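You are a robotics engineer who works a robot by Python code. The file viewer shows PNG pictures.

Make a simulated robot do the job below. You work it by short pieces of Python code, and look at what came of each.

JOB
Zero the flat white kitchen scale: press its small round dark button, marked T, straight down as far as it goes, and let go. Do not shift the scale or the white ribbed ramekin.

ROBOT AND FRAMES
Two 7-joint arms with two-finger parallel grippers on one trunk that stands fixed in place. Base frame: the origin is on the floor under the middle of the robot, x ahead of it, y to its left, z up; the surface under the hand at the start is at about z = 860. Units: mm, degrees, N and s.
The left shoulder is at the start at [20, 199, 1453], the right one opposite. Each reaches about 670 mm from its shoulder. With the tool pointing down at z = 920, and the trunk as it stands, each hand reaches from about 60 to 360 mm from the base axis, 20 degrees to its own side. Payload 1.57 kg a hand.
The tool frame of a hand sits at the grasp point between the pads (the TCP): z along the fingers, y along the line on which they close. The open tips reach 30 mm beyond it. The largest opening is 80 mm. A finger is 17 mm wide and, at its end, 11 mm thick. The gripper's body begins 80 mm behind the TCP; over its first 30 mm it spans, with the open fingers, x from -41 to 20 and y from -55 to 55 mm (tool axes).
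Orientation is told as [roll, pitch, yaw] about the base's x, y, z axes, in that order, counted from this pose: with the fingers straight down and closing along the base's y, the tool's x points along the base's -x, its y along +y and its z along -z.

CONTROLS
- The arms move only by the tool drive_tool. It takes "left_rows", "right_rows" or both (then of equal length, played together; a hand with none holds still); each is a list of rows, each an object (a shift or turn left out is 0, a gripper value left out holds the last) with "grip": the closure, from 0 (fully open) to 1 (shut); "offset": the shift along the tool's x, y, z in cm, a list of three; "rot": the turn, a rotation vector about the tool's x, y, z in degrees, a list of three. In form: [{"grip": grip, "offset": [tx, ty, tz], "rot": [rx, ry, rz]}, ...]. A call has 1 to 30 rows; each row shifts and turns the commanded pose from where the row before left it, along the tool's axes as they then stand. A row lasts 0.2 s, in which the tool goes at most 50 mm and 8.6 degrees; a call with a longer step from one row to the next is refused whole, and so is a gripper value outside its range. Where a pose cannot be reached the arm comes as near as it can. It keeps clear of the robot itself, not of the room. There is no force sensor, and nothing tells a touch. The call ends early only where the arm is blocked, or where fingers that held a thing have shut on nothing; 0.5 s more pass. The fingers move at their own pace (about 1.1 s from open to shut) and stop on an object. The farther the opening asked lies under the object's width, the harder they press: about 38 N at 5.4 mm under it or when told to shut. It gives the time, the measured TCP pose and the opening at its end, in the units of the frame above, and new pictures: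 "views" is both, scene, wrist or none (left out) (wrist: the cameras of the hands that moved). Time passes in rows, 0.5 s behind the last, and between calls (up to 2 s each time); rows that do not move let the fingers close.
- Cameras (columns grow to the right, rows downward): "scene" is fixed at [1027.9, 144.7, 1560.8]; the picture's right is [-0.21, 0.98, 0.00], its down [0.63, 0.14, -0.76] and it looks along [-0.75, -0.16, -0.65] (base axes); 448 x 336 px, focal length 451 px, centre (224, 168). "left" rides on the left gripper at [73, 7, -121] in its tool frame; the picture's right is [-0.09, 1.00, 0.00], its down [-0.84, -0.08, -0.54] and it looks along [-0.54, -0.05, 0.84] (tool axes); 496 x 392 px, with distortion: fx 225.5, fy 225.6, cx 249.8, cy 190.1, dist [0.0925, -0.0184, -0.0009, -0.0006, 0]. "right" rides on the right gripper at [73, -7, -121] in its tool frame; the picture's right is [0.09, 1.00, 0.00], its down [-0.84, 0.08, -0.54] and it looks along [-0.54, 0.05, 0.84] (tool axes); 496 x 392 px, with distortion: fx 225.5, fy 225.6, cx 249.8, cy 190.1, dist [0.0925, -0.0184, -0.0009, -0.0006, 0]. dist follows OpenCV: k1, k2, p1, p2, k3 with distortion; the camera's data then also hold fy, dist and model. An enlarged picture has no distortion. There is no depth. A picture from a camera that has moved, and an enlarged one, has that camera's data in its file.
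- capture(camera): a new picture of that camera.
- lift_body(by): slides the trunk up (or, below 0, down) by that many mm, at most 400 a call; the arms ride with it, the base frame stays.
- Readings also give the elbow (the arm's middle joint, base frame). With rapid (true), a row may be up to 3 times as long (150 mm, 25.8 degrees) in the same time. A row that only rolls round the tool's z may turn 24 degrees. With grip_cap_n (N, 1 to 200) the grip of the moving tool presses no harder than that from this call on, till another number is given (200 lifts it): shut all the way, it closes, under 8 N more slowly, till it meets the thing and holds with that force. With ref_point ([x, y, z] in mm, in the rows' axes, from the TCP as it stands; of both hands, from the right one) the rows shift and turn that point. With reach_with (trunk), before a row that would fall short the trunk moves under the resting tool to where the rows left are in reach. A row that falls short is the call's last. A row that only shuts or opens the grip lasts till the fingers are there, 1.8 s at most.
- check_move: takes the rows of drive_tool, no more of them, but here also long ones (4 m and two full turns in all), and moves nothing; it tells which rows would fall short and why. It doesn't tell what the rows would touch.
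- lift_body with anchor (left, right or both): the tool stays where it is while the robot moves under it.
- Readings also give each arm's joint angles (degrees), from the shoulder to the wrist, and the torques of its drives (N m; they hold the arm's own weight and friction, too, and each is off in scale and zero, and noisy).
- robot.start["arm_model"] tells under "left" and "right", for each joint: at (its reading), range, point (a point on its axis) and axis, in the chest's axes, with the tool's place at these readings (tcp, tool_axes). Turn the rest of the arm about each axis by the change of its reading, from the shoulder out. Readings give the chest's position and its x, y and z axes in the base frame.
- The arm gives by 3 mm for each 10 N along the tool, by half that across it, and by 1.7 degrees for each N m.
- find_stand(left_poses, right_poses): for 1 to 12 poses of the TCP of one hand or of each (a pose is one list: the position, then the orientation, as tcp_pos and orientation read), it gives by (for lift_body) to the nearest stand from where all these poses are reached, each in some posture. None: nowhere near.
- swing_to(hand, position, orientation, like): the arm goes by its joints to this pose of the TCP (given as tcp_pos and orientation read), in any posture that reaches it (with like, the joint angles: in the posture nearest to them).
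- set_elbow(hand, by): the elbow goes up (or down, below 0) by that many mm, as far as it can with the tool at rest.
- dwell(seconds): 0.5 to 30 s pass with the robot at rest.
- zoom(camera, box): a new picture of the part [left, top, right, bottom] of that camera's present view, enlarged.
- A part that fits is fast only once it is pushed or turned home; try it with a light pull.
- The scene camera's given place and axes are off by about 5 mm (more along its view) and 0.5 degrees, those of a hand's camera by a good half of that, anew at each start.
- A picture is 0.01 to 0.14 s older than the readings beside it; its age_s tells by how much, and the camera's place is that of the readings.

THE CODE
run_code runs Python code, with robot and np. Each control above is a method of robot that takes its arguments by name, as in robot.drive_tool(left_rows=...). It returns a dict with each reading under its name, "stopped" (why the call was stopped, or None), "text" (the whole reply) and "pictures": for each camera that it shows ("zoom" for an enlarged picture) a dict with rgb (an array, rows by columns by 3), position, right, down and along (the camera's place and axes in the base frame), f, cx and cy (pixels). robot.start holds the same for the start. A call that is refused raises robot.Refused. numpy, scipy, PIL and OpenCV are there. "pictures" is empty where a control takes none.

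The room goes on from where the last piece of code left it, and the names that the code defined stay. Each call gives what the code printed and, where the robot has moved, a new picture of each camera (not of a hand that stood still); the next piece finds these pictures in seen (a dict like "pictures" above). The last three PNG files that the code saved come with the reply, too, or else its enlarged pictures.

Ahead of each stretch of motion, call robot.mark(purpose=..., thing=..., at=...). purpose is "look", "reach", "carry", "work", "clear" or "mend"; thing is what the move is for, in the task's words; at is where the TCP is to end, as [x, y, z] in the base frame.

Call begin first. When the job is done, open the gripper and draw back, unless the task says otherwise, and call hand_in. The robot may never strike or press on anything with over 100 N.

Request:
begin()

```text
The code runs in /workdir/runs/start0.
time_s: 0.0
left_tcp_pos: [397.2, 295.7, 1163.3]
left_orientation: [-0.1, 0.0, -0.1]
left_opening: 79.9
left_joint angles: [61.2, 47.0, -61.3, 74.9, 69.7, -91.3, 22.8]
left_joint torques: [8.64, 2.09, 3.57, 0.73, 0.0, -0.01, 0.0]
left_elbow: [186.1, 358.5, 1379.2]
right_tcp_pos: [232.7, -259.7, 1073.6]
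right_orientation: [-0.1, 0.0, 0.0]
right_opening: 79.8
right_joint angles: [-3.6, 43.6, -16.0, 119.1, 40.6, -97.7, 30.9]
right_joint torques: [3.45, 3.1, 2.49, 2.51, -0.04, -0.02, -0.01]
right_elbow: [33.6, -360.0, 1272.4]
trunk travel left (down, up): [-828.0, 412.0]
chest position: [0.4, 0.6, 1452.6]
chest axes: [[1.0, 0.0, 0.0], [0.0, 1.0, 0.0], [0.0, 0.0, 1.0]]
at 0 s; pictures: scene, right, left
```

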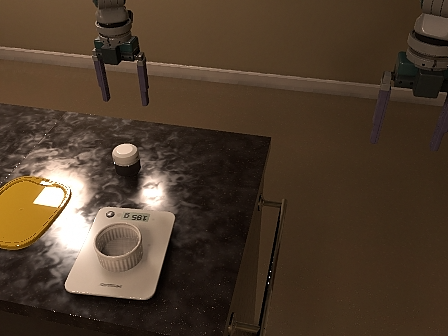

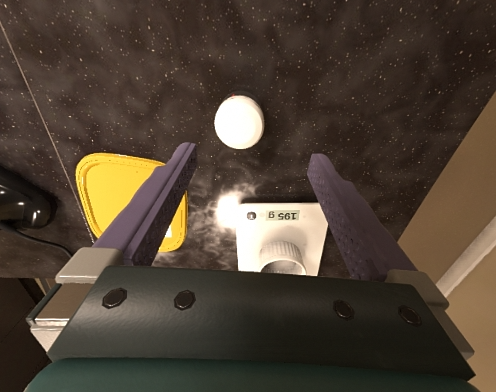

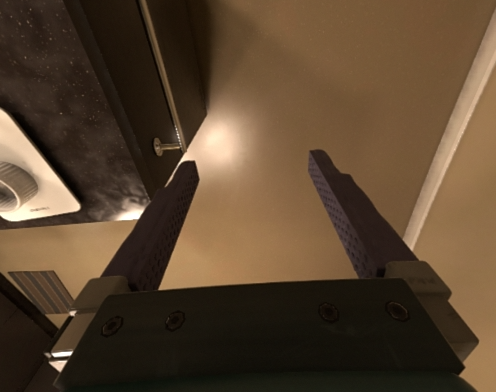

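```python
import json
print(robot.start.keys())
for k,p in robot.start['pictures'].items():
    print(k,{a:b for a,b in p.items() if a!='rgb'})
print(robot.start['arm_model'])
z1=robot.zoom(camera='scene',box=[55,190,195,310])
z2=robot.zoom(camera='scene',box=[80,190,155,246])
z3=robot.zoom(camera='right',box=[225,185,335,285])
for z in (z1,z2,z3):
    print({a:b for a,b in z['pictures']['zoom'].items() if a!='rgb'}, z['pictures']['zoom']['rgb'].shape)
```

```text
dict_keys(['stopped', 'text', 'time_s', 'left_tcp_pos', 'left_orientation', 'left_opening', 'left_joint angles', 'left_joint torques', 'left_elbow', 'right_tcp_pos', 'right_orientation', 'right_opening', 'right_joint angles', 'right_joint torques', 'right_elbow', 'trunk travel left (down, up)', 'chest position', 'chest axes', 'pictures', 'arm_model'])
scene {'position': array([1027.9,  144.7, 1560.8]), 'right': array([-0.2121,  0.9772,  0.    ]), 'down': array([ 0.631 ,  0.137 , -0.7636]), 'along': array([-0.7462, -0.162 , -0.6457]), 'f': 450.9, 'cx': 224.0, 'cy': 168.0, 'age_s': 0.045}
right {'position': array([ 160.3, -266.5, 1195.7]), 'right': array([-0.0936,  0.9957, -0.0014]), 'down': array([0.8365, 0.0794, 0.5423]), 'along': array([ 0.54  ,  0.0496, -0.8401]), 'f': 225.5, 'cx': 249.8, 'cy': 190.1, 'fy': 225.6, 'dist': array([ 0.0925, -0.0184, -0.0009, -0.0006,  0.    ]), 'model': 'radial', 'age_s': 0.033}
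left {'position': array([ 323.3,  302.3, 1284.4]), 'right': array([ 9.060e-02,  9.959e-01, -4.000e-04]), 'down': array([ 0.8368, -0.0759,  0.5423]), 'along': array([ 0.5401, -0.0495, -0.8401]), 'f': 225.5, 'cx': 249.8, 'cy': 190.1, 'fy': 225.6, 'dist': array([ 0.0925, -0.0184, -0.0009, -0.0006,  0.    ]), 'model': 'radial', 'age_s': 0.032}
{'left': {'at': [61.24, 46.98, -61.34, 74.88, 69.75, -91.27, 22.79], 'range': [[-66.0, 170.0], [-23.0, 147.0], [-147.0, 147.0], [2.0, 144.0], [-164.0, 164.0], [-115.0, 115.0], [-172.0, 172.0]], 'point': [[20.0, 137.8, 0.0], [20.0, 198.9, 0.0], [62.9, 251.4, -23.6], [183.8, 358.1, -75.6], [258.7, 353.4, -83.1], [397.1, 295.2, -79.7], [397.1, 295.2, -134.7]], 'axis': [[0.0, -1.0, 0.0], [0.4812, 0.0, 0.8766], [-0.5981, -0.7311, 0.3283], [-0.1148, -0.3272, -0.9379], [-0.9217, 0.3872, -0.0223], [-0.3873, -0.922, 0.0], [-0.0001, 0.0, 1.0]], 'slides': [False, False, False, False, False, False, False], 'tcp': [397.1, 295.2, -289.7], 'tool_axes': [[-1.0, 0.0, -0.0001], [0.0, 1.0, 0.0], [0.0001, 0.0, -1.0]]}, 'right': {'at': [-3.6, 43.64, -15.96, 119.1, 40.56, -97.67, 30.88], 'range': [[-66.0, 170.0], [-23.0, 147.0], [-147.0, 147.0], [2.0, 144.0], [-164.0, 164.0], [-115.0, 115.0], [-172.0, 172.0]], 'point': [[20.0, -137.8, 0.0], [20.0, -198.9, 0.0], [16.7, -248.5, -51.8], [34.0, -358.8, -179.3], [105.1, -336.1, -189.6], [232.7, -259.6, -169.7], [232.7, -259.6, -224.7]], 'axis': [[0.0, -1.0, 0.0], [-0.998, 0.0, 0.0628], [-0.0455, -0.6901, -0.7223], [0.3161, -0.6959, 0.6449], [0.8501, 0.5095, 0.1331], [0.514, -0.8578, 0.0006], [-0.0001, -0.0007, -1.0]], 'slides': [False, False, False, False, False, False, False], 'tcp': [232.7, -259.7, -379.7], 'tool_axes': [[-1.0, -0.001, 0.0001], [-0.001, 1.0, -0.0007], [-0.0001, -0.0007, -1.0]]}}
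{'position': array([1027.9,  144.7, 1560.8]), 'right': array([-0.2121,  0.9772,  0.    ]), 'down': array([ 0.631 ,  0.137 , -0.7636]), 'along': array([-0.7462, -0.162 , -0.6457]), 'f': 1262.5, 'cx': 501.2, 'cy': -61.6, 'age_s': 0.045} (336, 448, 3)
{'position': array([1027.9,  144.7, 1560.8]), 'right': array([-0.2121,  0.9772,  0.    ]), 'down': array([ 0.631 ,  0.137 , -0.7636]), 'along': array([-0.7462, -0.162 , -0.6457]), 'f': 2693.3, 'cx': 860.2, 'cy': -130.7, 'age_s': 0.045} (336, 448, 3)
{'position': array([ 160.3, -266.5, 1195.7]), 'right': array([-0.0936,  0.9957, -0.0014]), 'down': array([0.8365, 0.0794, 0.5423]), 'along': array([ 0.54  ,  0.0496, -0.8401]), 'f': 887.7, 'cx': 130.9, 'cy': 20.1, 'age_s': 0.033} (388, 496, 3)
at 0 s; pictures: 002_zoom.png, 003_zoom.png, 004_zoom.png
```

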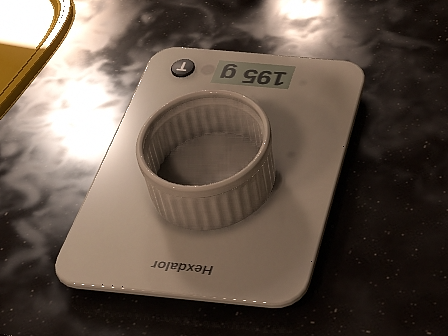

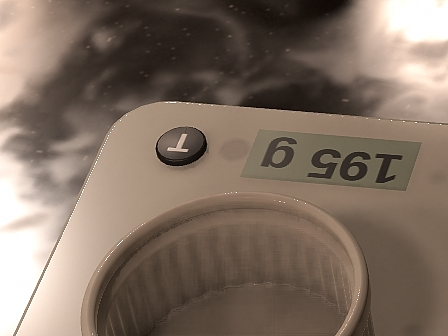

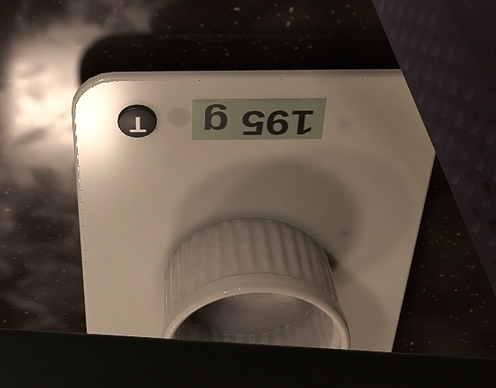

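```python
def ray(p,u,v):
    import cv2
    if 'dist' in p:
        K=np.array([[p['f'],0,p['cx']],[0,p['fy'],p['cy']],[0,0,1]])
        x,y=cv2.undistortPoints(np.array([[[u,v]]],float),K,np.array(p['dist']))[0,0]
    else:
        x=(u-p['cx'])/p['f'];y=(v-p['cy'])/p['f']
    d=p['along']+x*p['right']+y*p['down']
    return np.array(p['position'],float),d/np.linalg.norm(d)
def tri(rs):
    A=np.zeros((3,3));b=np.zeros(3)
    for o,d in rs:
        M=np.eye(3)-np.outer(d,d);A+=M;b+=M@o
    X=np.linalg.solve(A,b)
    return X,[np.round((np.eye(3)-np.outer(d,d))@(o-X),1) for o,d in rs]
def onz(r,z):
    o,d=r;return o+d*(z-o[2])/d[2]
P1,P2,P3=[z['pictures']['zoom'] for z in (z1,z2,z3)]
print('button',tri([ray(P2,181,144),ray(P3,137.5,122)]))
print('lcd',tri([ray(P2,260,129.5),ray(P3,192,99)]))
print('lcd',tri([ray(P2,421.5,142),ray(P3,326.5,97)]))
print('lcd',tri([ray(P2,406,191),ray(P3,321,138.5)]))
print('lcd',tri([ray(P2,241,177),ray(P3,192,140)]))
z4=robot.zoom(camera='right',box=[230,199,280,239])
z5=robot.zoom(camera='scene',box=[85,196,135,234])
z6=robot.zoom(camera='scene',box=[70,20,190,120])
for z in (z4,z5,z6):
    print({a:b for a,b in z['pictures']['zoom'].items() if a!='rgb'}, z['pictures']['zoom']['rgb'].shape)
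```

```text
button (array([ 426.61910003, -236.03303025,  867.83715476]), [array([-1. ,  2.6, -0.6]), array([ 1. , -2.6,  0.6])])
lcd (array([ 412.26801673, -211.98418566,  865.78750956]), [array([-1. ,  2.4, -0.4]), array([ 1. , -2.4,  0.4])])
lcd (array([ 405.83070745, -151.23227592,  866.11234207]), [array([-0.3,  0.7, -0. ]), array([ 0.3, -0.7,  0. ])])
lcd (array([ 430.25632978, -148.54355312,  866.85045358]), [array([-0.4,  0.9, -0. ]), array([ 0.4, -0.9,  0. ])])
lcd (array([ 436.34991375, -209.04709446,  866.7998424 ]), [array([-0.9,  2.3, -0.4]), array([ 0.9, -2.3,  0.4])])
{'position': array([ 160.3, -266.5, 1195.7]), 'right': array([-0.0936,  0.9957, -0.0014]), 'down': array([0.8365, 0.0794, 0.5423]), 'along': array([ 0.54  ,  0.0496, -0.8401]), 'f': 2197.4, 'cx': 197.2, 'cy': -86.9, 'age_s': 0.033} (388, 496, 3)
{'position': array([1027.9,  144.7, 1560.8]), 'right': array([-0.2121,  0.9772,  0.    ]), 'down': array([ 0.631 ,  0.137 , -0.7636]), 'along': array([-0.7462, -0.162 , -0.6457]), 'f': 3986.8, 'cx': 1232.0, 'cy': -247.6, 'age_s': 0.045} (336, 448, 3)
{'position': array([1027.9,  144.7, 1560.8]), 'right': array([-0.2121,  0.9772,  0.    ]), 'down': array([ 0.631 ,  0.137 , -0.7636]), 'along': array([-0.7462, -0.162 , -0.6457]), 'f': 1515.0, 'cx': 539.8, 'cy': 497.3, 'age_s': 0.045} (336, 448, 3)
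at 0 s; pictures: 005_zoom.png, 006_zoom.png, 007_zoom.png
```

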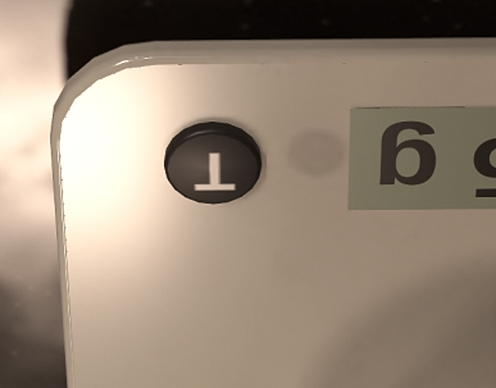

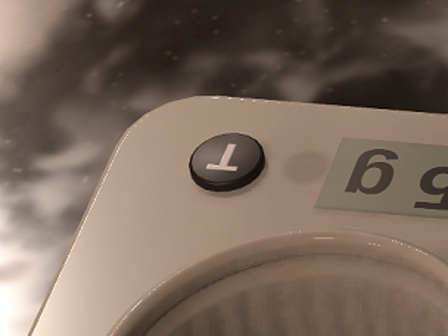

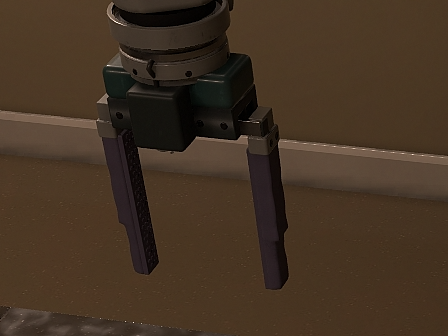

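```python
P4,P5,P6=[z['pictures']['zoom'] for z in (z4,z5,z6)]
print('button',tri([ray(P5,226.5,158),ray(P4,213,168)]))
print('T foot',tri([ray(P5,232,145),ray(P4,214.5,153)]))
S=robot.start['pictures']['scene'];Rr=robot.start['pictures']['right']
print('jar',tri([ray(S,125,151),ray(Rr,239,124)]))
print('ramekin near rim',tri([ray(P1,212,92),ray(P3,256,280)]))
for z in (905,915): print(z,onz(ray(P1,204,139),z),onz(ray(P1,137,148),z),onz(ray(P1,272,130),z))
def proj(p,X):
    import cv2
    d=np.array(X,float)-p['position'];c=np.array([d@p['right'],d@p['down'],d@p['along']])
    if 'dist' in p:
        K=np.array([[p['f'],0,p['cx']],[0,p['fy'],p['cy']],[0,0,1]])
        return cv2.projectPoints(c[None],np.zeros(3),np.zeros(3),K,np.array(p['dist']))[0][0,0]
    return np.array([p['cx']+p['f']*c[0]/c[2],p['cy']+p['f']*c[1]/c[2]])
T=np.array(robot.start['right_tcp_pos'])
for sy in (-1,1):
  for yy in (40,51):
    for sx in (-1,1):
        X=T+[sx*8.5,sy*yy,-30];print(sx,sy*yy,proj(P6,X).round(1),proj(Rr,X).round(1))
print(robot.find_stand(right_poses=[[427,-236,950,0,0,0],[427,-236,890,0,0,0]])['text'])
print(robot.check_move(right_rows=[{'offset':[-19.4,2.4,0]}])['text'])
z7=robot.zoom(camera='scene',box=[90,70,165,126])
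z8=robot.zoom(camera='right',box=[160,120,345,200])
```

```text
button (array([ 426.78568621, -236.01712358,  868.37281804]), [array([-1. ,  2.8, -0.6]), array([ 1. , -2.8,  0.6])])
T foot (array([ 422.80363126, -236.17386652,  868.77909527]), [array([-1. ,  2.7, -0.6]), array([ 1. , -2.7,  0.6])])
jar (array([ 249.4257433 , -269.70665067,  896.33546646]), [array([-1.2,  3. , -0.4]), array([ 1.2, -3. ,  0.4])])
ramekin near rim (array([ 482.19837324, -178.62841011,  911.90903403]), [array([ 0.4, -0.9,  0.1]), array([-0.4,  0.9, -0.1])])
905 [ 518.31911266 -171.87654245  905.        ] [ 535.2847759  -212.84315467  905.        ] [ 500.96625853 -129.65780008  905.        ]
915 [ 526.08948301 -167.04920877  915.        ] [ 542.79644446 -207.39113951  915.        ] [ 509.00123476 -125.47424106  915.        ]
-1 -40 [142.4 236.6] [194.8 145.2]
1 -40 [131.8 249.6] [195.8 166.8]
-1 -51 [126.9 234.8] [178.7 143.6]
1 -51 [116.2 247.7] [180.7 165.4]
-1 40 [256.5 249.9] [306.2 155.1]
1 40 [247.3 263.3] [301.  175.6]
-1 51 [272.4 251.7] [321.2 156.3]
1 51 [263.4 265.2] [315.2 176.8]
by: -300.0
every row is in reach
at 0 s; pictures: scene, 010_zoom.png, 011_zoom.png
```

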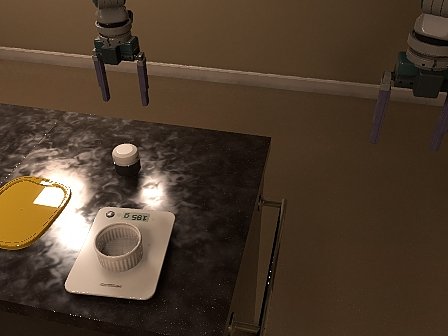

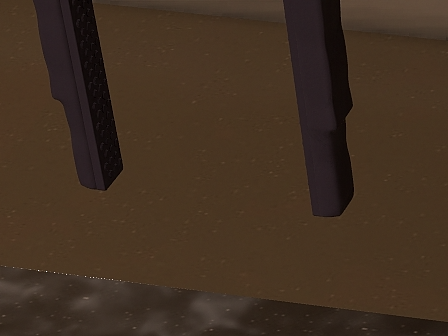

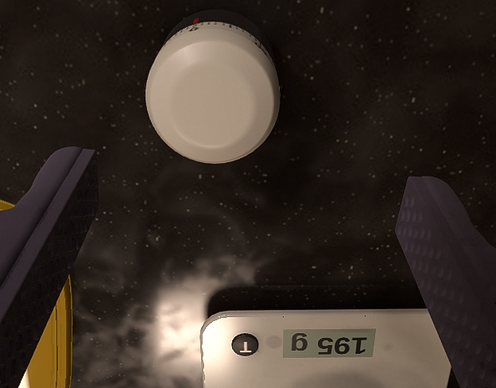

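```python
P7,P8=[z['pictures']['zoom'] for z in (z7,z8)]
for X,uv in [([8.5,-40,-30],(105,191)),([-8.5,-40,-30],(122.5,169)),([8.5,40,-30],(313,215)),([8.5,51,-30],(341,216))]:
    print(X,proj(P7,T+X).round(1),uv)
for X,uv in [([-8.5,-40,-30],(95,150)),([-8.5,40,-30],(409,177))]:
    print(X,proj(P8,T+X).round(1),uv)
from scipy.spatial.transform import Rotation as Ro
a=ray(P7,(105+313)/2,(191+215)/2)[1];b=T+[8.5,0,-30]-P7['position'];b/=np.linalg.norm(b)
Rc=Ro.from_rotvec(np.cross(a,b));print(np.degrees(Rc.magnitude()))
def cor(p):
    q=dict(p)
    for k in('right','down','along'):q[k]=Rc.apply(p[k])
    return q
print('button',tri([ray(cor(P5),226.5,158),ray(P4,213,168)]))
print('timer',tri([ray(cor(S),125,151),ray(Rr,239,124)]))
print('counter corner',onz(ray(cor(S),271,137),860),onz(ray(cor(S),226,335),860))
print(robot.check_move(right_rows=[{'offset':[-19.0,2.4,11]},{'offset':[0,0,7]}])['text'])
for z in (1040,1000,960,920,900): print(z,robot.find_stand(right_poses=[[420,-238,z,0,0,0]])['text'])
```

```text
[8.5, -40, -30] [ 75.1 145.7] (105, 191)
[-8.5, -40, -30] [ 93.9 122.6] (122.5, 169)
[8.5, 40, -30] [280.4 170. ] (313, 215)
[8.5, 51, -30] [309.  173.4] (341, 216)
[-8.5, -40, -30] [ 92.4 153.9] (95, 150)
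[-8.5, 40, -30] [392.9 180.4] (409, 177)
1.1010356696512325
button (array([ 419.41256508, -242.33378763,  881.05259206]), [array([ 1. , -2.6,  0.6]), array([-1. ,  2.6, -0.6])])
timer (array([ 246.28032321, -274.83950723,  915.03884182]), [array([ 1.1, -2.5,  0.4]), array([-1.1,  2.5, -0.4])])
counter corner [ 40.54701025  45.49594113 860.        ] [628.02915694  52.20360645 860.        ]
right hand would fall short: row 1, 2 (row 1: the arm is stretched; short by 30.0 mm and 0.0 degrees; the last pose is in reach with the trunk moved by -250.0 mm; with reach_with the robot looks for a place from which the rows are in reach)
1040 by: -200.0
1000 by: -200.0
960 by: -300.0
920 by: -300.0
900 by: -300.0
at 0 s; pictures: scene
```

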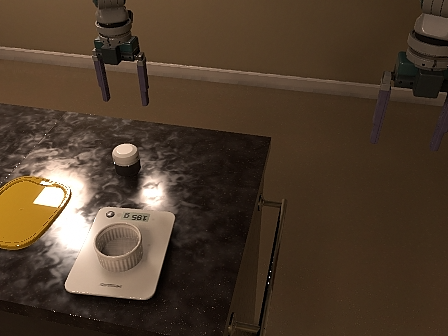

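```python
M=robot.start['arm_model']['right']
def fk(q):
    R=np.eye(3);t=np.zeros(3)
    for i in range(7):
        Ri=Ro.from_rotvec(np.array(M['axis'][i])*np.radians(q[i]-M['at'][i])).as_matrix();p=np.array(M['point'][i])
        t=t+R@(p-Ri@p);R=R@Ri
    return R@np.array(M['tcp'])+t,R
from scipy.optimize import least_squares
lo,hi=np.array(M['range']).T
def ik(X,q0):
    f=lambda q:np.r_[fk(q)[0]-X,300*Ro.from_matrix(fk(q)[1]).as_rotvec(),0.02*(q-q0)]
    s=least_squares(f,q0,bounds=(lo,hi));return s.x,np.linalg.norm(s.fun[:6])
q=np.array(M['at'])
for d in range(0,251,50):
    q,e=ik(T-[0,0,1453-d],q);print(d,q.round(0),round(e,2))
for s in np.linspace(0,1,5):
    q,e=ik(T*(1-s)+s*np.array([419,-241,900])-[0,0,1203],q);print(s,q.round(0),round(e,2))
```

```text
0 [ -4.  44. -16. 119.  41. -98.  31.] 0.0
50 [  -0.   46.  -12.  127.   48. -108.   35.] 0.0
100 [   7.   51.  -10.  133.   59. -115.   42.] 0.0
150 [  21.   60.  -15.  136.   76. -115.   52.] 0.01
200 [  40.   67.  -24.  135.   90. -115.   58.] 0.01
250 [  67.   71.  -41.  132.  103. -115.   61.] 0.02
0.0 [  67.   71.  -41.  132.  103. -115.   61.] 0.0
0.25 [  63.   64.  -48.  122.   89. -111.   54.] 0.0
0.5 [  61.   56.  -54.  109.   78. -105.   46.] 0.0
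0.75 [ 61.  47. -59.  91.  71. -99.  37.] 0.01
1.0 [ 63.  35. -62.  67.  65. -91.  26.] 0.01
at 0 s; pictures: none, as the robot has not moved
```

```python
R0=np.diag([-1.,1,-1])
def toolR(o): return Ro.from_euler('xyz',o,degrees=True).as_matrix()@R0
def rows_by(d,n,grip=None,o=(0,0,0),ease=True):
    s=np.linspace(0,1,n+1)
    if ease: s=0.5*s+0.5*(3*s**2-2*s**3)
    dt=toolR(o).T@np.array(d,float)/10
    rs=[{'offset':(dt*k).tolist()} for k in np.diff(s)]
    if grip is not None:
        for r in rs:r['grip']=grip
    return rs
def show(r):
    for k in ('stopped','time_s','right_tcp_pos','right_orientation','right_opening','right_joint angles','right_joint torques','right_elbow','chest position','left_tcp_pos'):print(k,r[k])
A=np.array([390,-244,1045.])
rows=rows_by(A-T,6,grip=1)
c=robot.check_move(right_rows=rows)['text'];print(c)
if 'every row' in c:
    robot.mark(purpose='reach',thing='T button of the kitchen scale',at=A.tolist())
    r=robot.drive_tool(right_rows=rows);show(r)
    r=robot.lift_body(by=-250,anchor='right');show(r)
```

```text
every row is in reach
stopped None
time_s 1.7
right_tcp_pos [390.5, -243.5, 1044.4]
right_orientation [0.0, 0.1, 0.0]
right_opening 0.0
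right_joint angles [36.5, 22.2, -29.6, 61.0, 34.1, -87.8, 12.4]
right_joint torques [7.65, 1.8, 1.87, 3.03, -0.13, 0.07, 0.03]
right_elbow [173.2, -277.4, 1284.9]
chest position [0.4, 0.6, 1452.6]
left_tcp_pos [397.1, 295.8, 1163.2]
stopped None
time_s 5.9
right_tcp_pos [390.6, -242.8, 1045.1]
right_orientation [0.0, -0.1, -0.1]
right_opening 0.0
right_joint angles [73.8, 40.9, -50.9, 84.3, 73.5, -116.0, 35.3]
right_joint torques [8.49, 0.24, 3.63, 0.92, -0.07, 0.03, -0.04]
right_elbow [211.5, -340.1, 1166.2]
chest position [-0.5, 0.8, 1202.4]
left_tcp_pos [398.9, 295.4, 913.7]
at 6 s; pictures: scene, right, left
```

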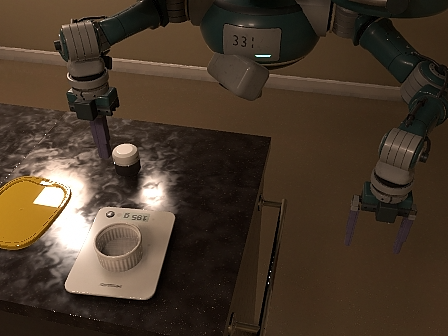

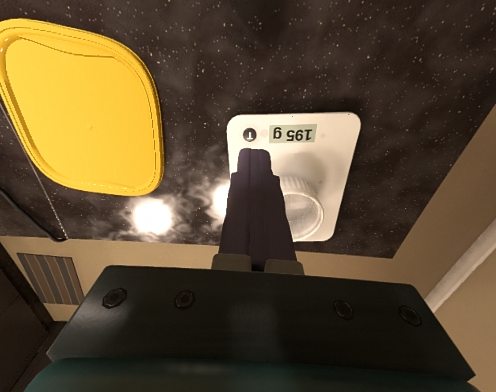

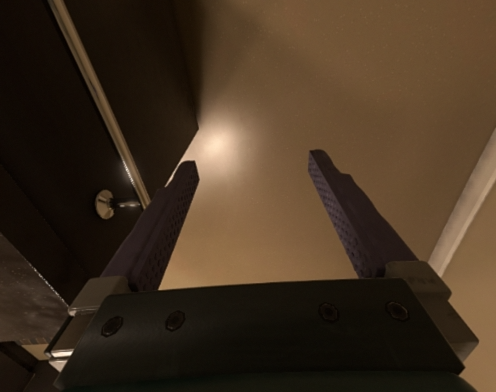

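```python
T2=np.array(r['right_tcp_pos']);O2=r['right_orientation']
Q1=robot.zoom(camera='right',box=[220,115,290,170])['pictures']['zoom']
Q2=robot.zoom(camera='right',box=[220,95,330,180])['pictures']['zoom']
Q3=robot.zoom(camera='scene',box=[70,120,145,176])['pictures']['zoom']
for p in (Q1,Q2,Q3):print({a:b for a,b in p.items() if a!='rgb'})
```

```text
{'position': array([ 317.5, -251.6, 1165.7]), 'right': array([-0.0928,  0.9957,  0.0012]), 'down': array([0.8364, 0.0773, 0.5427]), 'along': array([ 0.5402,  0.0514, -0.8399]), 'f': 1603.3, 'cx': 211.2, 'cy': 529.0, 'age_s': 0.022}
{'position': array([ 317.5, -251.6, 1165.7]), 'right': array([-0.0928,  0.9957,  0.0012]), 'down': array([0.8364, 0.0773, 0.5427]), 'along': array([ 0.5402,  0.0514, -0.8399]), 'f': 1025.2, 'cx': 135.0, 'cy': 428.7, 'age_s': 0.022}
{'position': array([1027.9,  144.7, 1560.8]), 'right': array([-0.2121,  0.9772,  0.    ]), 'down': array([ 0.631 ,  0.137 , -0.7636]), 'along': array([-0.7462, -0.162 , -0.6457]), 'f': 2693.3, 'cx': 919.9, 'cy': 287.5, 'age_s': 0.033}
at 6 s; pictures: 024_zoom.png, 025_zoom.png, 026_zoom.png
```

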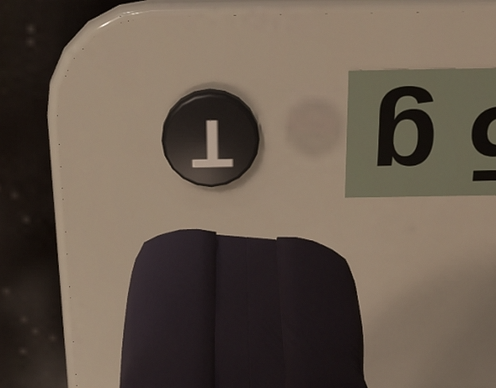

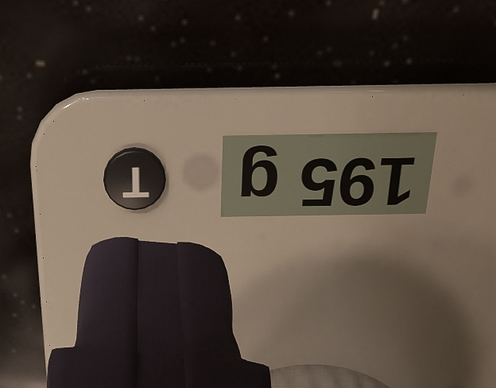

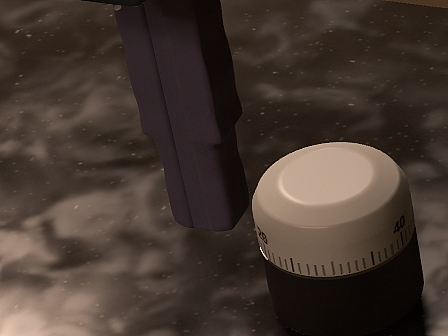

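```python
O1=robot.start['right_orientation']
H1=(T,toolR(O1));H2=(T2,toolR(O2))
# obs: (cam kind, pic, hand pose, point name or tool-frame coords, uv, sigma mm)
obs=[]
def add(kind,p,H,pt,uv,s=0.3): obs.append((kind,p,H,pt,uv,s))
for n,a,b,c in [('foot',(232,145),(214.5,153),(212,120.5)),('bar',(221.5,168),(215,187),(212.5,163))]:
    add('s',P5,H1,n,a);add('h',P4,H1,n,b);add('h',Q1,H2,n,c)
for n,a,b,c in [('c1',(260,129.5),(192,99),(223,136)),('c2',(421.5,142),(326.5,97),(437,132)),('c3',(406,191),(321,138.5),(426,212.5)),('c4',(241,177),(192,140),(220.5,216.5))]:
    add('s',P2,H1,n,a,.5);add('h',P3,H1,n,b,.5);add('h',Q2,H2,n,c,.5)
add('h',Q1,H2,(8,0,30),(247,236),.8)
add('h',P8,H1,(8,-40,30),(95,150),1.5);add('h',P8,H1,(8,40,30),(409,177),1.5)
add('s',P7,H1,(-8,-40,30),(105,191),1);add('s',P7,H1,(8,-40,30),(122.5,169),1);add('s',P7,H1,(-8,40,30),(313,215),1)
add('s',Q3,H2,(-8,0,30),(204,228),1)
def ba(verbose=True):
    names=sorted({o[3] for o in obs if isinstance(o[3],str)})
    rays=[ray(o[1],*o[4]) for o in obs]
    def res(x):
        out=[x[0:3]/0.6,x[3:6]/6,x[6:9]/0.35,x[9:12]/3]
        for (kind,p,H,pt,uv,s),(o,d) in zip(obs,rays):
            if kind=='s': o=o+x[3:6];d=Ro.from_rotvec(np.radians(x[0:3])).apply(d)
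            else: o=o+H[1]@x[9:12];d=Ro.from_rotvec(np.radians(H[1]@x[6:9])).apply(d)
            X=x[12+3*names.index(pt):15+3*names.index(pt)] if isinstance(pt,str) else H[0]+H[1]@np.array(pt)
            e=X-o;out.append((e-d*(e@d))/s)
        return np.concatenate(out)
    s=least_squares(res,np.r_[np.zeros(12),np.tile([420,-220,880.],len(names))])
    sd=np.sqrt(np.diag(np.linalg.inv(s.jac.T@s.jac)))
    pts={n:s.x[12+3*i:15+3*i] for i,n in enumerate(names)}
    if verbose:
        print(s.x[:12].round(2),2*s.cost)
        for i,n in enumerate(names):print(n,pts[n].round(1),sd[12+3*i:15+3*i].round(1))
        print([round(float(np.linalg.norm(e)*o[5]),1) for e,o in zip(s.fun[12:].reshape(-1,3),obs)])
    return s.x[:12],pts
xc,pts=ba()
```

```text
[-0.4   0.79  0.28 -0.83 -4.47  0.49  0.23  0.12  0.71 -3.86  0.12  2.05] 17.433320336546164
bar [ 423.  -243.8  881.8] [0.8 0.9 1.4]
c1 [ 404.9 -220.9  879.2] [0.9 0.9 1.4]
c2 [ 398.7 -161.8  879.5] [0.9 0.9 1.5]
c3 [ 422.4 -159.3  879.3] [0.9 0.9 1.5]
c4 [ 428.4 -218.3  879.3] [0.9 0.9 1.5]
foot [ 415.1 -244.5  881.7] [0.8 0.9 1.4]
[0.1, 0.1, 0.1, 0.1, 0.1, 0.1, 0.2, 0.2, 0.1, 0.1, 0.3, 0.2, 0.1, 0.1, 0.1, 0.2, 0.1, 0.3, 0.9, 0.6, 2.2, 0.4, 0.4, 0.9, 0.8]
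at 6 s; pictures: none, as the robot has not moved
```

```python
B=np.array([418.8,-244.3,881.7])
Hv=B+[0,0,50]
n=6;s=np.linspace(0,1,n+1);sz=0.4*s+0.6*(3*s**2-2*s**3);sx=1-(1-sz)**1.6
path=np.c_[T2[0]+(Hv[0]-T2[0])*sx,T2[1]+(Hv[1]-T2[1])*sx,T2[2]+(Hv[2]-T2[2])*sz]
rows=[{'offset':(R0.T@d/10).tolist()} for d in np.diff(path,axis=0)]
c=robot.check_move(right_rows=rows+[{'offset':[0,0,3]}])['text'];print(c)
if 'every row' in c:
    robot.mark(purpose='reach',thing='T button of the kitchen scale',at=Hv.tolist())
    r=robot.drive_tool(right_rows=rows);show(r)
    T3=np.array(r['right_tcp_pos']);H3=(T3,toolR(r['right_orientation']))
    U1=robot.zoom(camera='right',box=[205,95,375,230])['pictures']['zoom']
    U2=robot.zoom(camera='scene',box=[80,180,155,236])['pictures']['zoom']
    U3=robot.zoom(camera='right',box=[220,115,290,170])['pictures']['zoom']
```

```text
every row is in reach
stopped None
time_s 7.5
right_tcp_pos [417.5, -245.5, 929.1]
right_orientation [0.0, 0.0, 0.0]
right_opening 0.0
right_joint angles [67.7, 38.3, -65.7, 70.7, 70.4, -93.3, 28.1]
right_joint torques [8.75, 0.53, 3.65, 0.93, -0.12, 0.06, 0.01]
right_elbow [213.6, -327.9, 1135.6]
chest position [-0.5, 0.8, 1202.1]
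left_tcp_pos [398.9, 295.4, 913.5]
at 7 s; pictures: scene, right, 029_zoom.png, 030_zoom.png, 031_zoom.png
```

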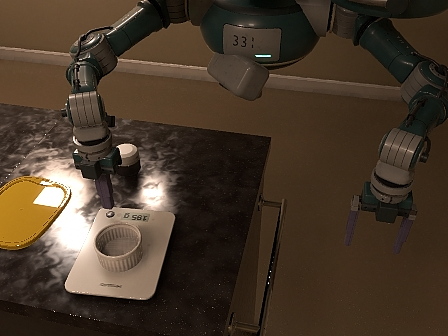

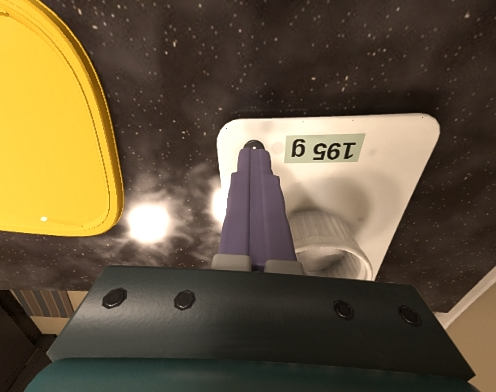

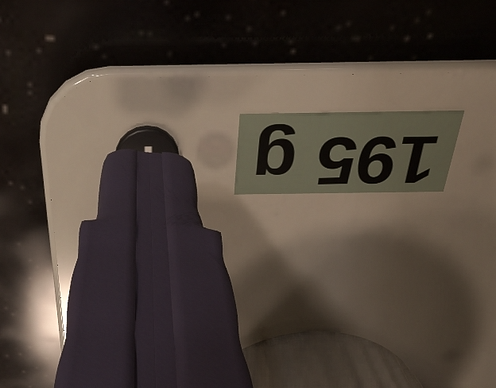

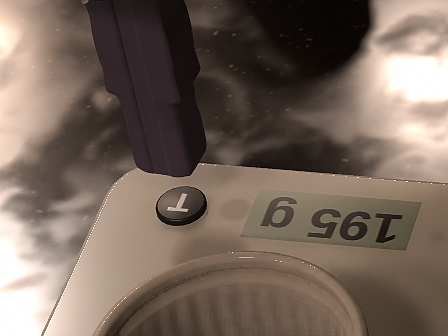

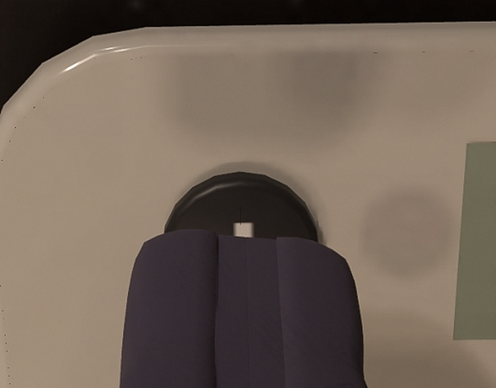

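```python
add('h',U3,H3,'foot',(243.5,222.5))
for n_,uv in [('c1',(240,114)),('c2',(463.5,111)),('c3',(444,190.5)),('c4',(234.5,193.5))]: add('h',U1,H3,n_,uv,.5)
add('s',U2,H3,(-8,0,30),(164,175),1)
xc,pts=ba()
B=pts['foot']+(pts['bar']-pts['foot'])*0.46
print('button',B.round(1),'tip',(T3-[0,0,30]),'diff',(B-T3+[0,0,30]).round(1))
print(robot.capture(camera='right')['text'])
```

```text
[-0.43  0.78  0.24  0.82 -3.92  1.26  0.22  0.06  0.71 -4.01  0.02  2.63] 20.51899948257423
bar [ 423.5 -243.8  881.5] [0.6 0.6 0.9]
c1 [ 405.4 -220.9  878.9] [0.6 0.6 1. ]
c2 [ 399.4 -161.9  879.1] [0.7 0.6 1. ]
c3 [ 422.9 -159.3  878.9] [0.7 0.6 1. ]
c4 [ 428.8 -218.4  878.9] [0.7 0.6 1. ]
foot [ 415.6 -244.5  881.4] [0.6 0.6 0.9]
[0.2, 0.1, 0.1, 0.1, 0.1, 0.1, 0.2, 0.2, 0.1, 0.2, 0.4, 0.1, 0.2, 0.2, 0.2, 0.2, 0.2, 0.3, 0.9, 0.7, 2.1, 0.5, 0.5, 1.1, 0.4, 0.1, 0.1, 0.4, 0.0, 0.1, 1.0]
button [ 419.2 -244.2  881.5] tip [ 417.5 -245.5  899.1] diff [  1.7   1.3 -17.6]
taken
at 7 s; pictures: none, as the robot has not moved
```

```python
steps=[(1.7,1.3,-8),(0,0,-7),(0,0,-4),(0,0,-3),(0,0,-2)]
rows=[{'offset':(R0.T@np.array(d)/10).tolist()} for d in steps]
goal=T3+np.sum(steps,axis=0)
robot.mark(purpose='work',thing='T button of the kitchen scale',at=goal.tolist())
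r=robot.drive_tool(right_rows=rows);show(r);print('goal',goal)
V1=robot.zoom(camera='scene',box=[80,180,155,236])['pictures']['zoom']
V2=robot.zoom(camera='right',box=[205,95,405,230])['pictures']['zoom']
V3=robot.zoom(camera='scene',box=[92,198,132,228])['pictures']['zoom']
```

```text
stopped None
time_s 8.7
right_tcp_pos [421.1, -243.5, 908.5]
right_orientation [0.0, 0.0, -0.1]
right_opening 0.0
right_joint angles [65.5, 36.9, -66.3, 68.1, 69.0, -90.2, 27.1]
right_joint torques [7.19, 0.51, 2.81, 0.37, -0.27, 0.43, -0.03]
right_elbow [210.8, -324.6, 1129.5]
chest position [-0.5, 0.7, 1202.2]
left_tcp_pos [399.0, 295.2, 913.3]
goal [ 419.2 -244.2  905.1]
at 9 s; pictures: scene, right, 035_zoom.png, 036_zoom.png, 037_zoom.png
```

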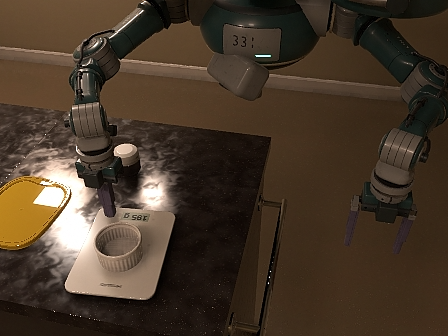

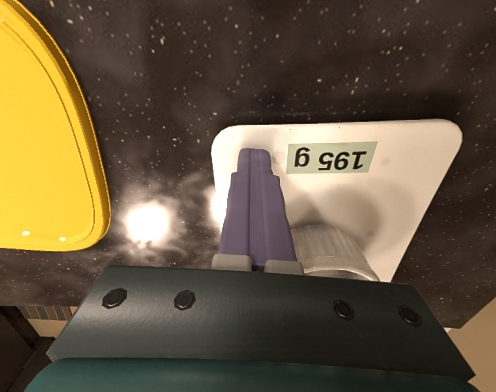

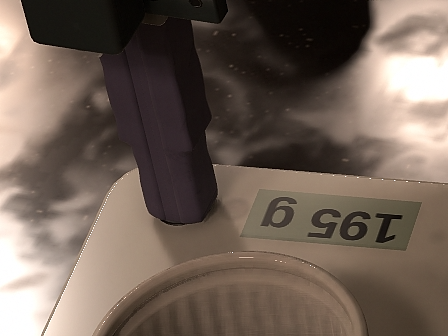

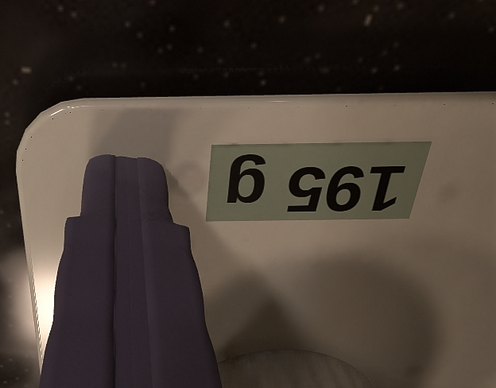

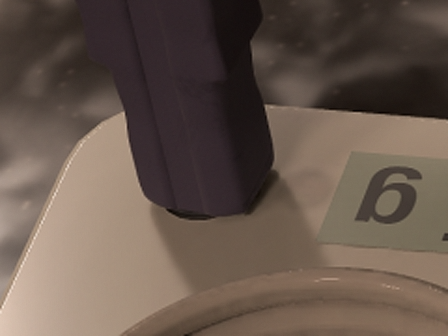

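```python
from PIL import Image
import cv2
W=robot.zoom(camera='scene',box=[85,196,135,234])['pictures']['zoom']
def crop(p,b,k=5):
    a=p['rgb'][b[1]:b[3],b[0]:b[2]].astype(float)/255
    return cv2.resize((a**0.6*255).astype(np.uint8),None,fx=k,fy=k,interpolation=cv2.INTER_CUBIC)
b=(170,115,290,215)
Image.fromarray(np.hstack([crop(P5,b),crop(W,b)])).save('cmp.png')
q=np.array(r['right_joint angles']);J=np.zeros((3,7))
for i in range(7):
    e=np.zeros(7);e[i]=0.1
    f=lambda q:fk(q)[0]+fk(q)[1]@[0,0,-30]
    J[:,i]=(f(q+e)-f(q))/np.radians(.1)/1000
dt=np.array(r['right_joint torques'])-[8.75,0.53,3.65,0.93,-0.12,0.06,0.01]
print(np.linalg.lstsq(J.T,-dt,rcond=None)[:2])
```

```text
(array([-1.72389258,  0.28367358,  5.35459218]), array([0.02000954]))
at 9 s; pictures: cmp.png
```

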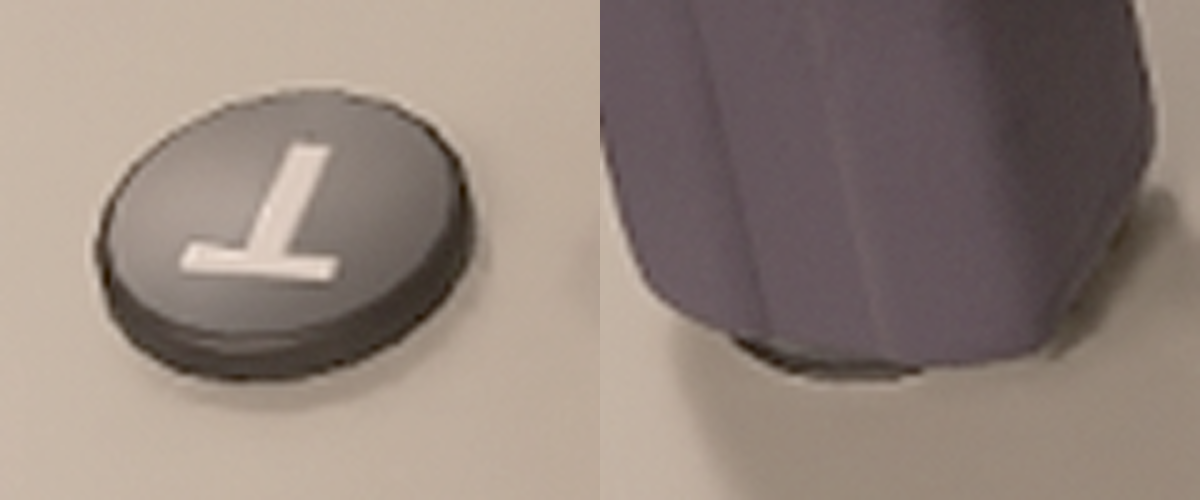

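```python
goal=goal+[0,0,-2.5]
robot.mark(purpose='work',thing='T button of the kitchen scale',at=goal.tolist())
r=robot.drive_tool(right_rows=[{'offset':[0,0,0.25]}]);show(r);print('goal',goal)
W2=robot.zoom(camera='scene',box=[85,196,135,234])['pictures']['zoom']
Image.fromarray(np.hstack([crop(W,b),crop(W2,b)])).save('cmp2.png')
dt=np.array(r['right_joint torques'])-[8.75,0.53,3.65,0.93,-0.12,0.06,0.01]
print(np.linalg.lstsq(J.T,-dt,rcond=None)[:2])
```

```text
stopped None
time_s 9.1
right_tcp_pos [421.1, -243.5, 908.5]
right_orientation [0.1, 0.0, -0.1]
right_opening 0.0
right_joint angles [65.5, 36.8, -66.2, 68.0, 69.1, -90.2, 27.0]
right_joint torques [5.64, 0.33, 2.06, -0.18, -0.54, 0.82, -0.05]
right_elbow [210.8, -324.6, 1129.5]
chest position [-0.4, 0.5, 1202.2]
left_tcp_pos [399.0, 295.0, 913.2]
goal [ 419.2 -244.2  902.6]
(array([-3.83256371,  0.40735912, 10.94138376]), array([0.04263401]))
at 9 s; pictures: scene, cmp2.png
```

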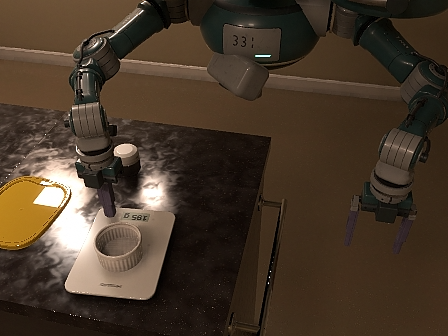

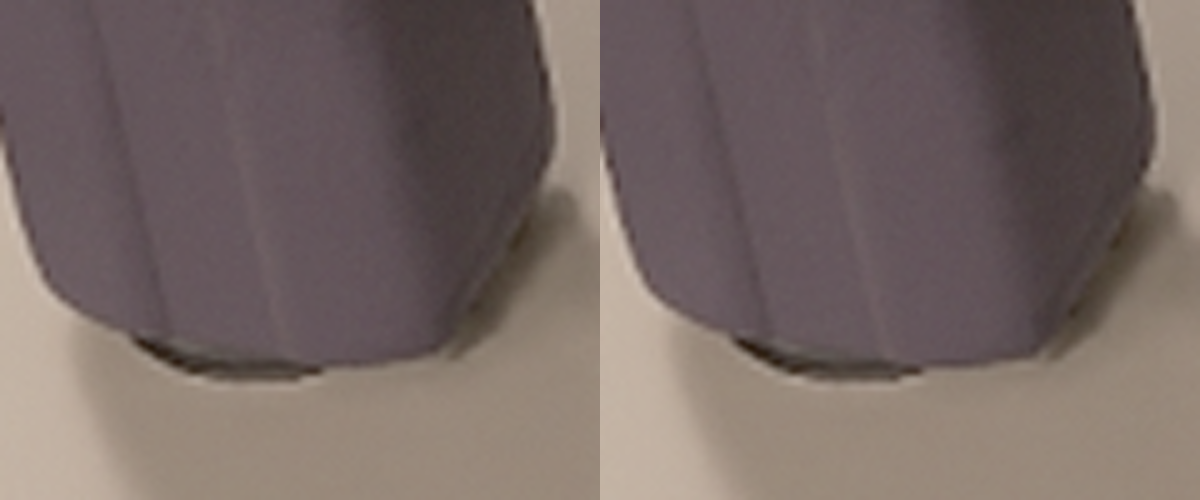

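```python
rows=[{'offset':[0,0,-1.0]},{'offset':[0,0,-2.0]},{'offset':[0.3,0,-3.0],'grip':0},{'offset':[0.7,0,-2.8],'grip':0},{'offset':[0.7,0,-1.6],'grip':0},{'offset':[0.3,0,-0.6],'grip':0}]
print(robot.check_move(right_rows=rows)['text'])
robot.mark(purpose='clear',thing='T button of the kitchen scale',at=(goal+[-20,0,110]).tolist())
r=robot.drive_tool(right_rows=rows);show(r)
E1=robot.zoom(camera='scene',box=[55,190,195,310])['pictures']['zoom']
E2=robot.zoom(camera='scene',box=[80,190,155,246])['pictures']['zoom']
Image.fromarray(np.vstack([np.hstack([P1['rgb'],E1['rgb']]),np.hstack([P2['rgb'],E2['rgb']])])).save('end.png')
```

```text
every row is in reach
stopped None
time_s 10.8
right_tcp_pos [398.8, -242.7, 1014.2]
right_orientation [-0.2, 0.1, 0.1]
right_opening 79.9
right_joint angles [77.0, 43.0, -63.9, 81.9, 77.7, -105.5, 35.0]
right_joint torques [8.55, -0.05, 4.04, 0.57, -0.01, -0.1, -0.07]
right_elbow [207.1, -346.1, 1172.1]
chest position [-0.5, 0.8, 1202.8]
left_tcp_pos [398.9, 295.5, 913.3]
at 11 s; pictures: scene, right, end.png
```

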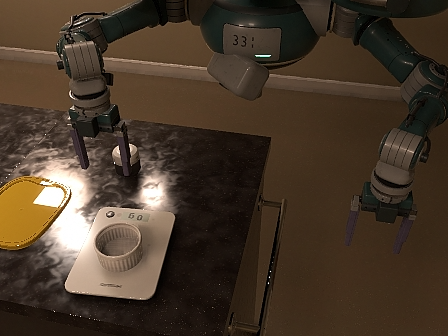

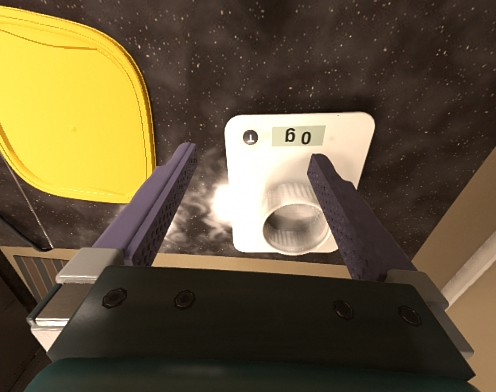

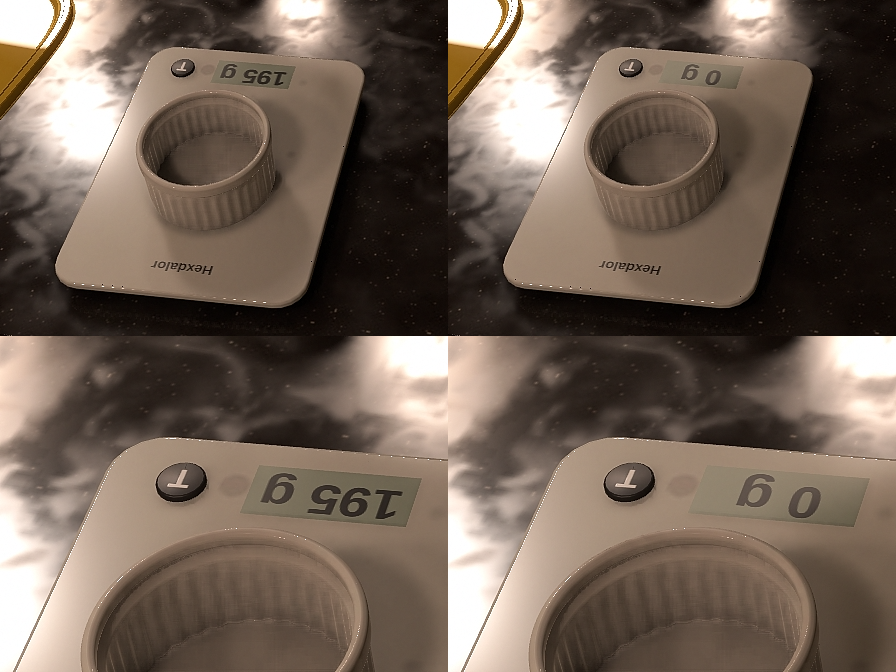

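Request:
hand_in()

```text
Handed in.
```

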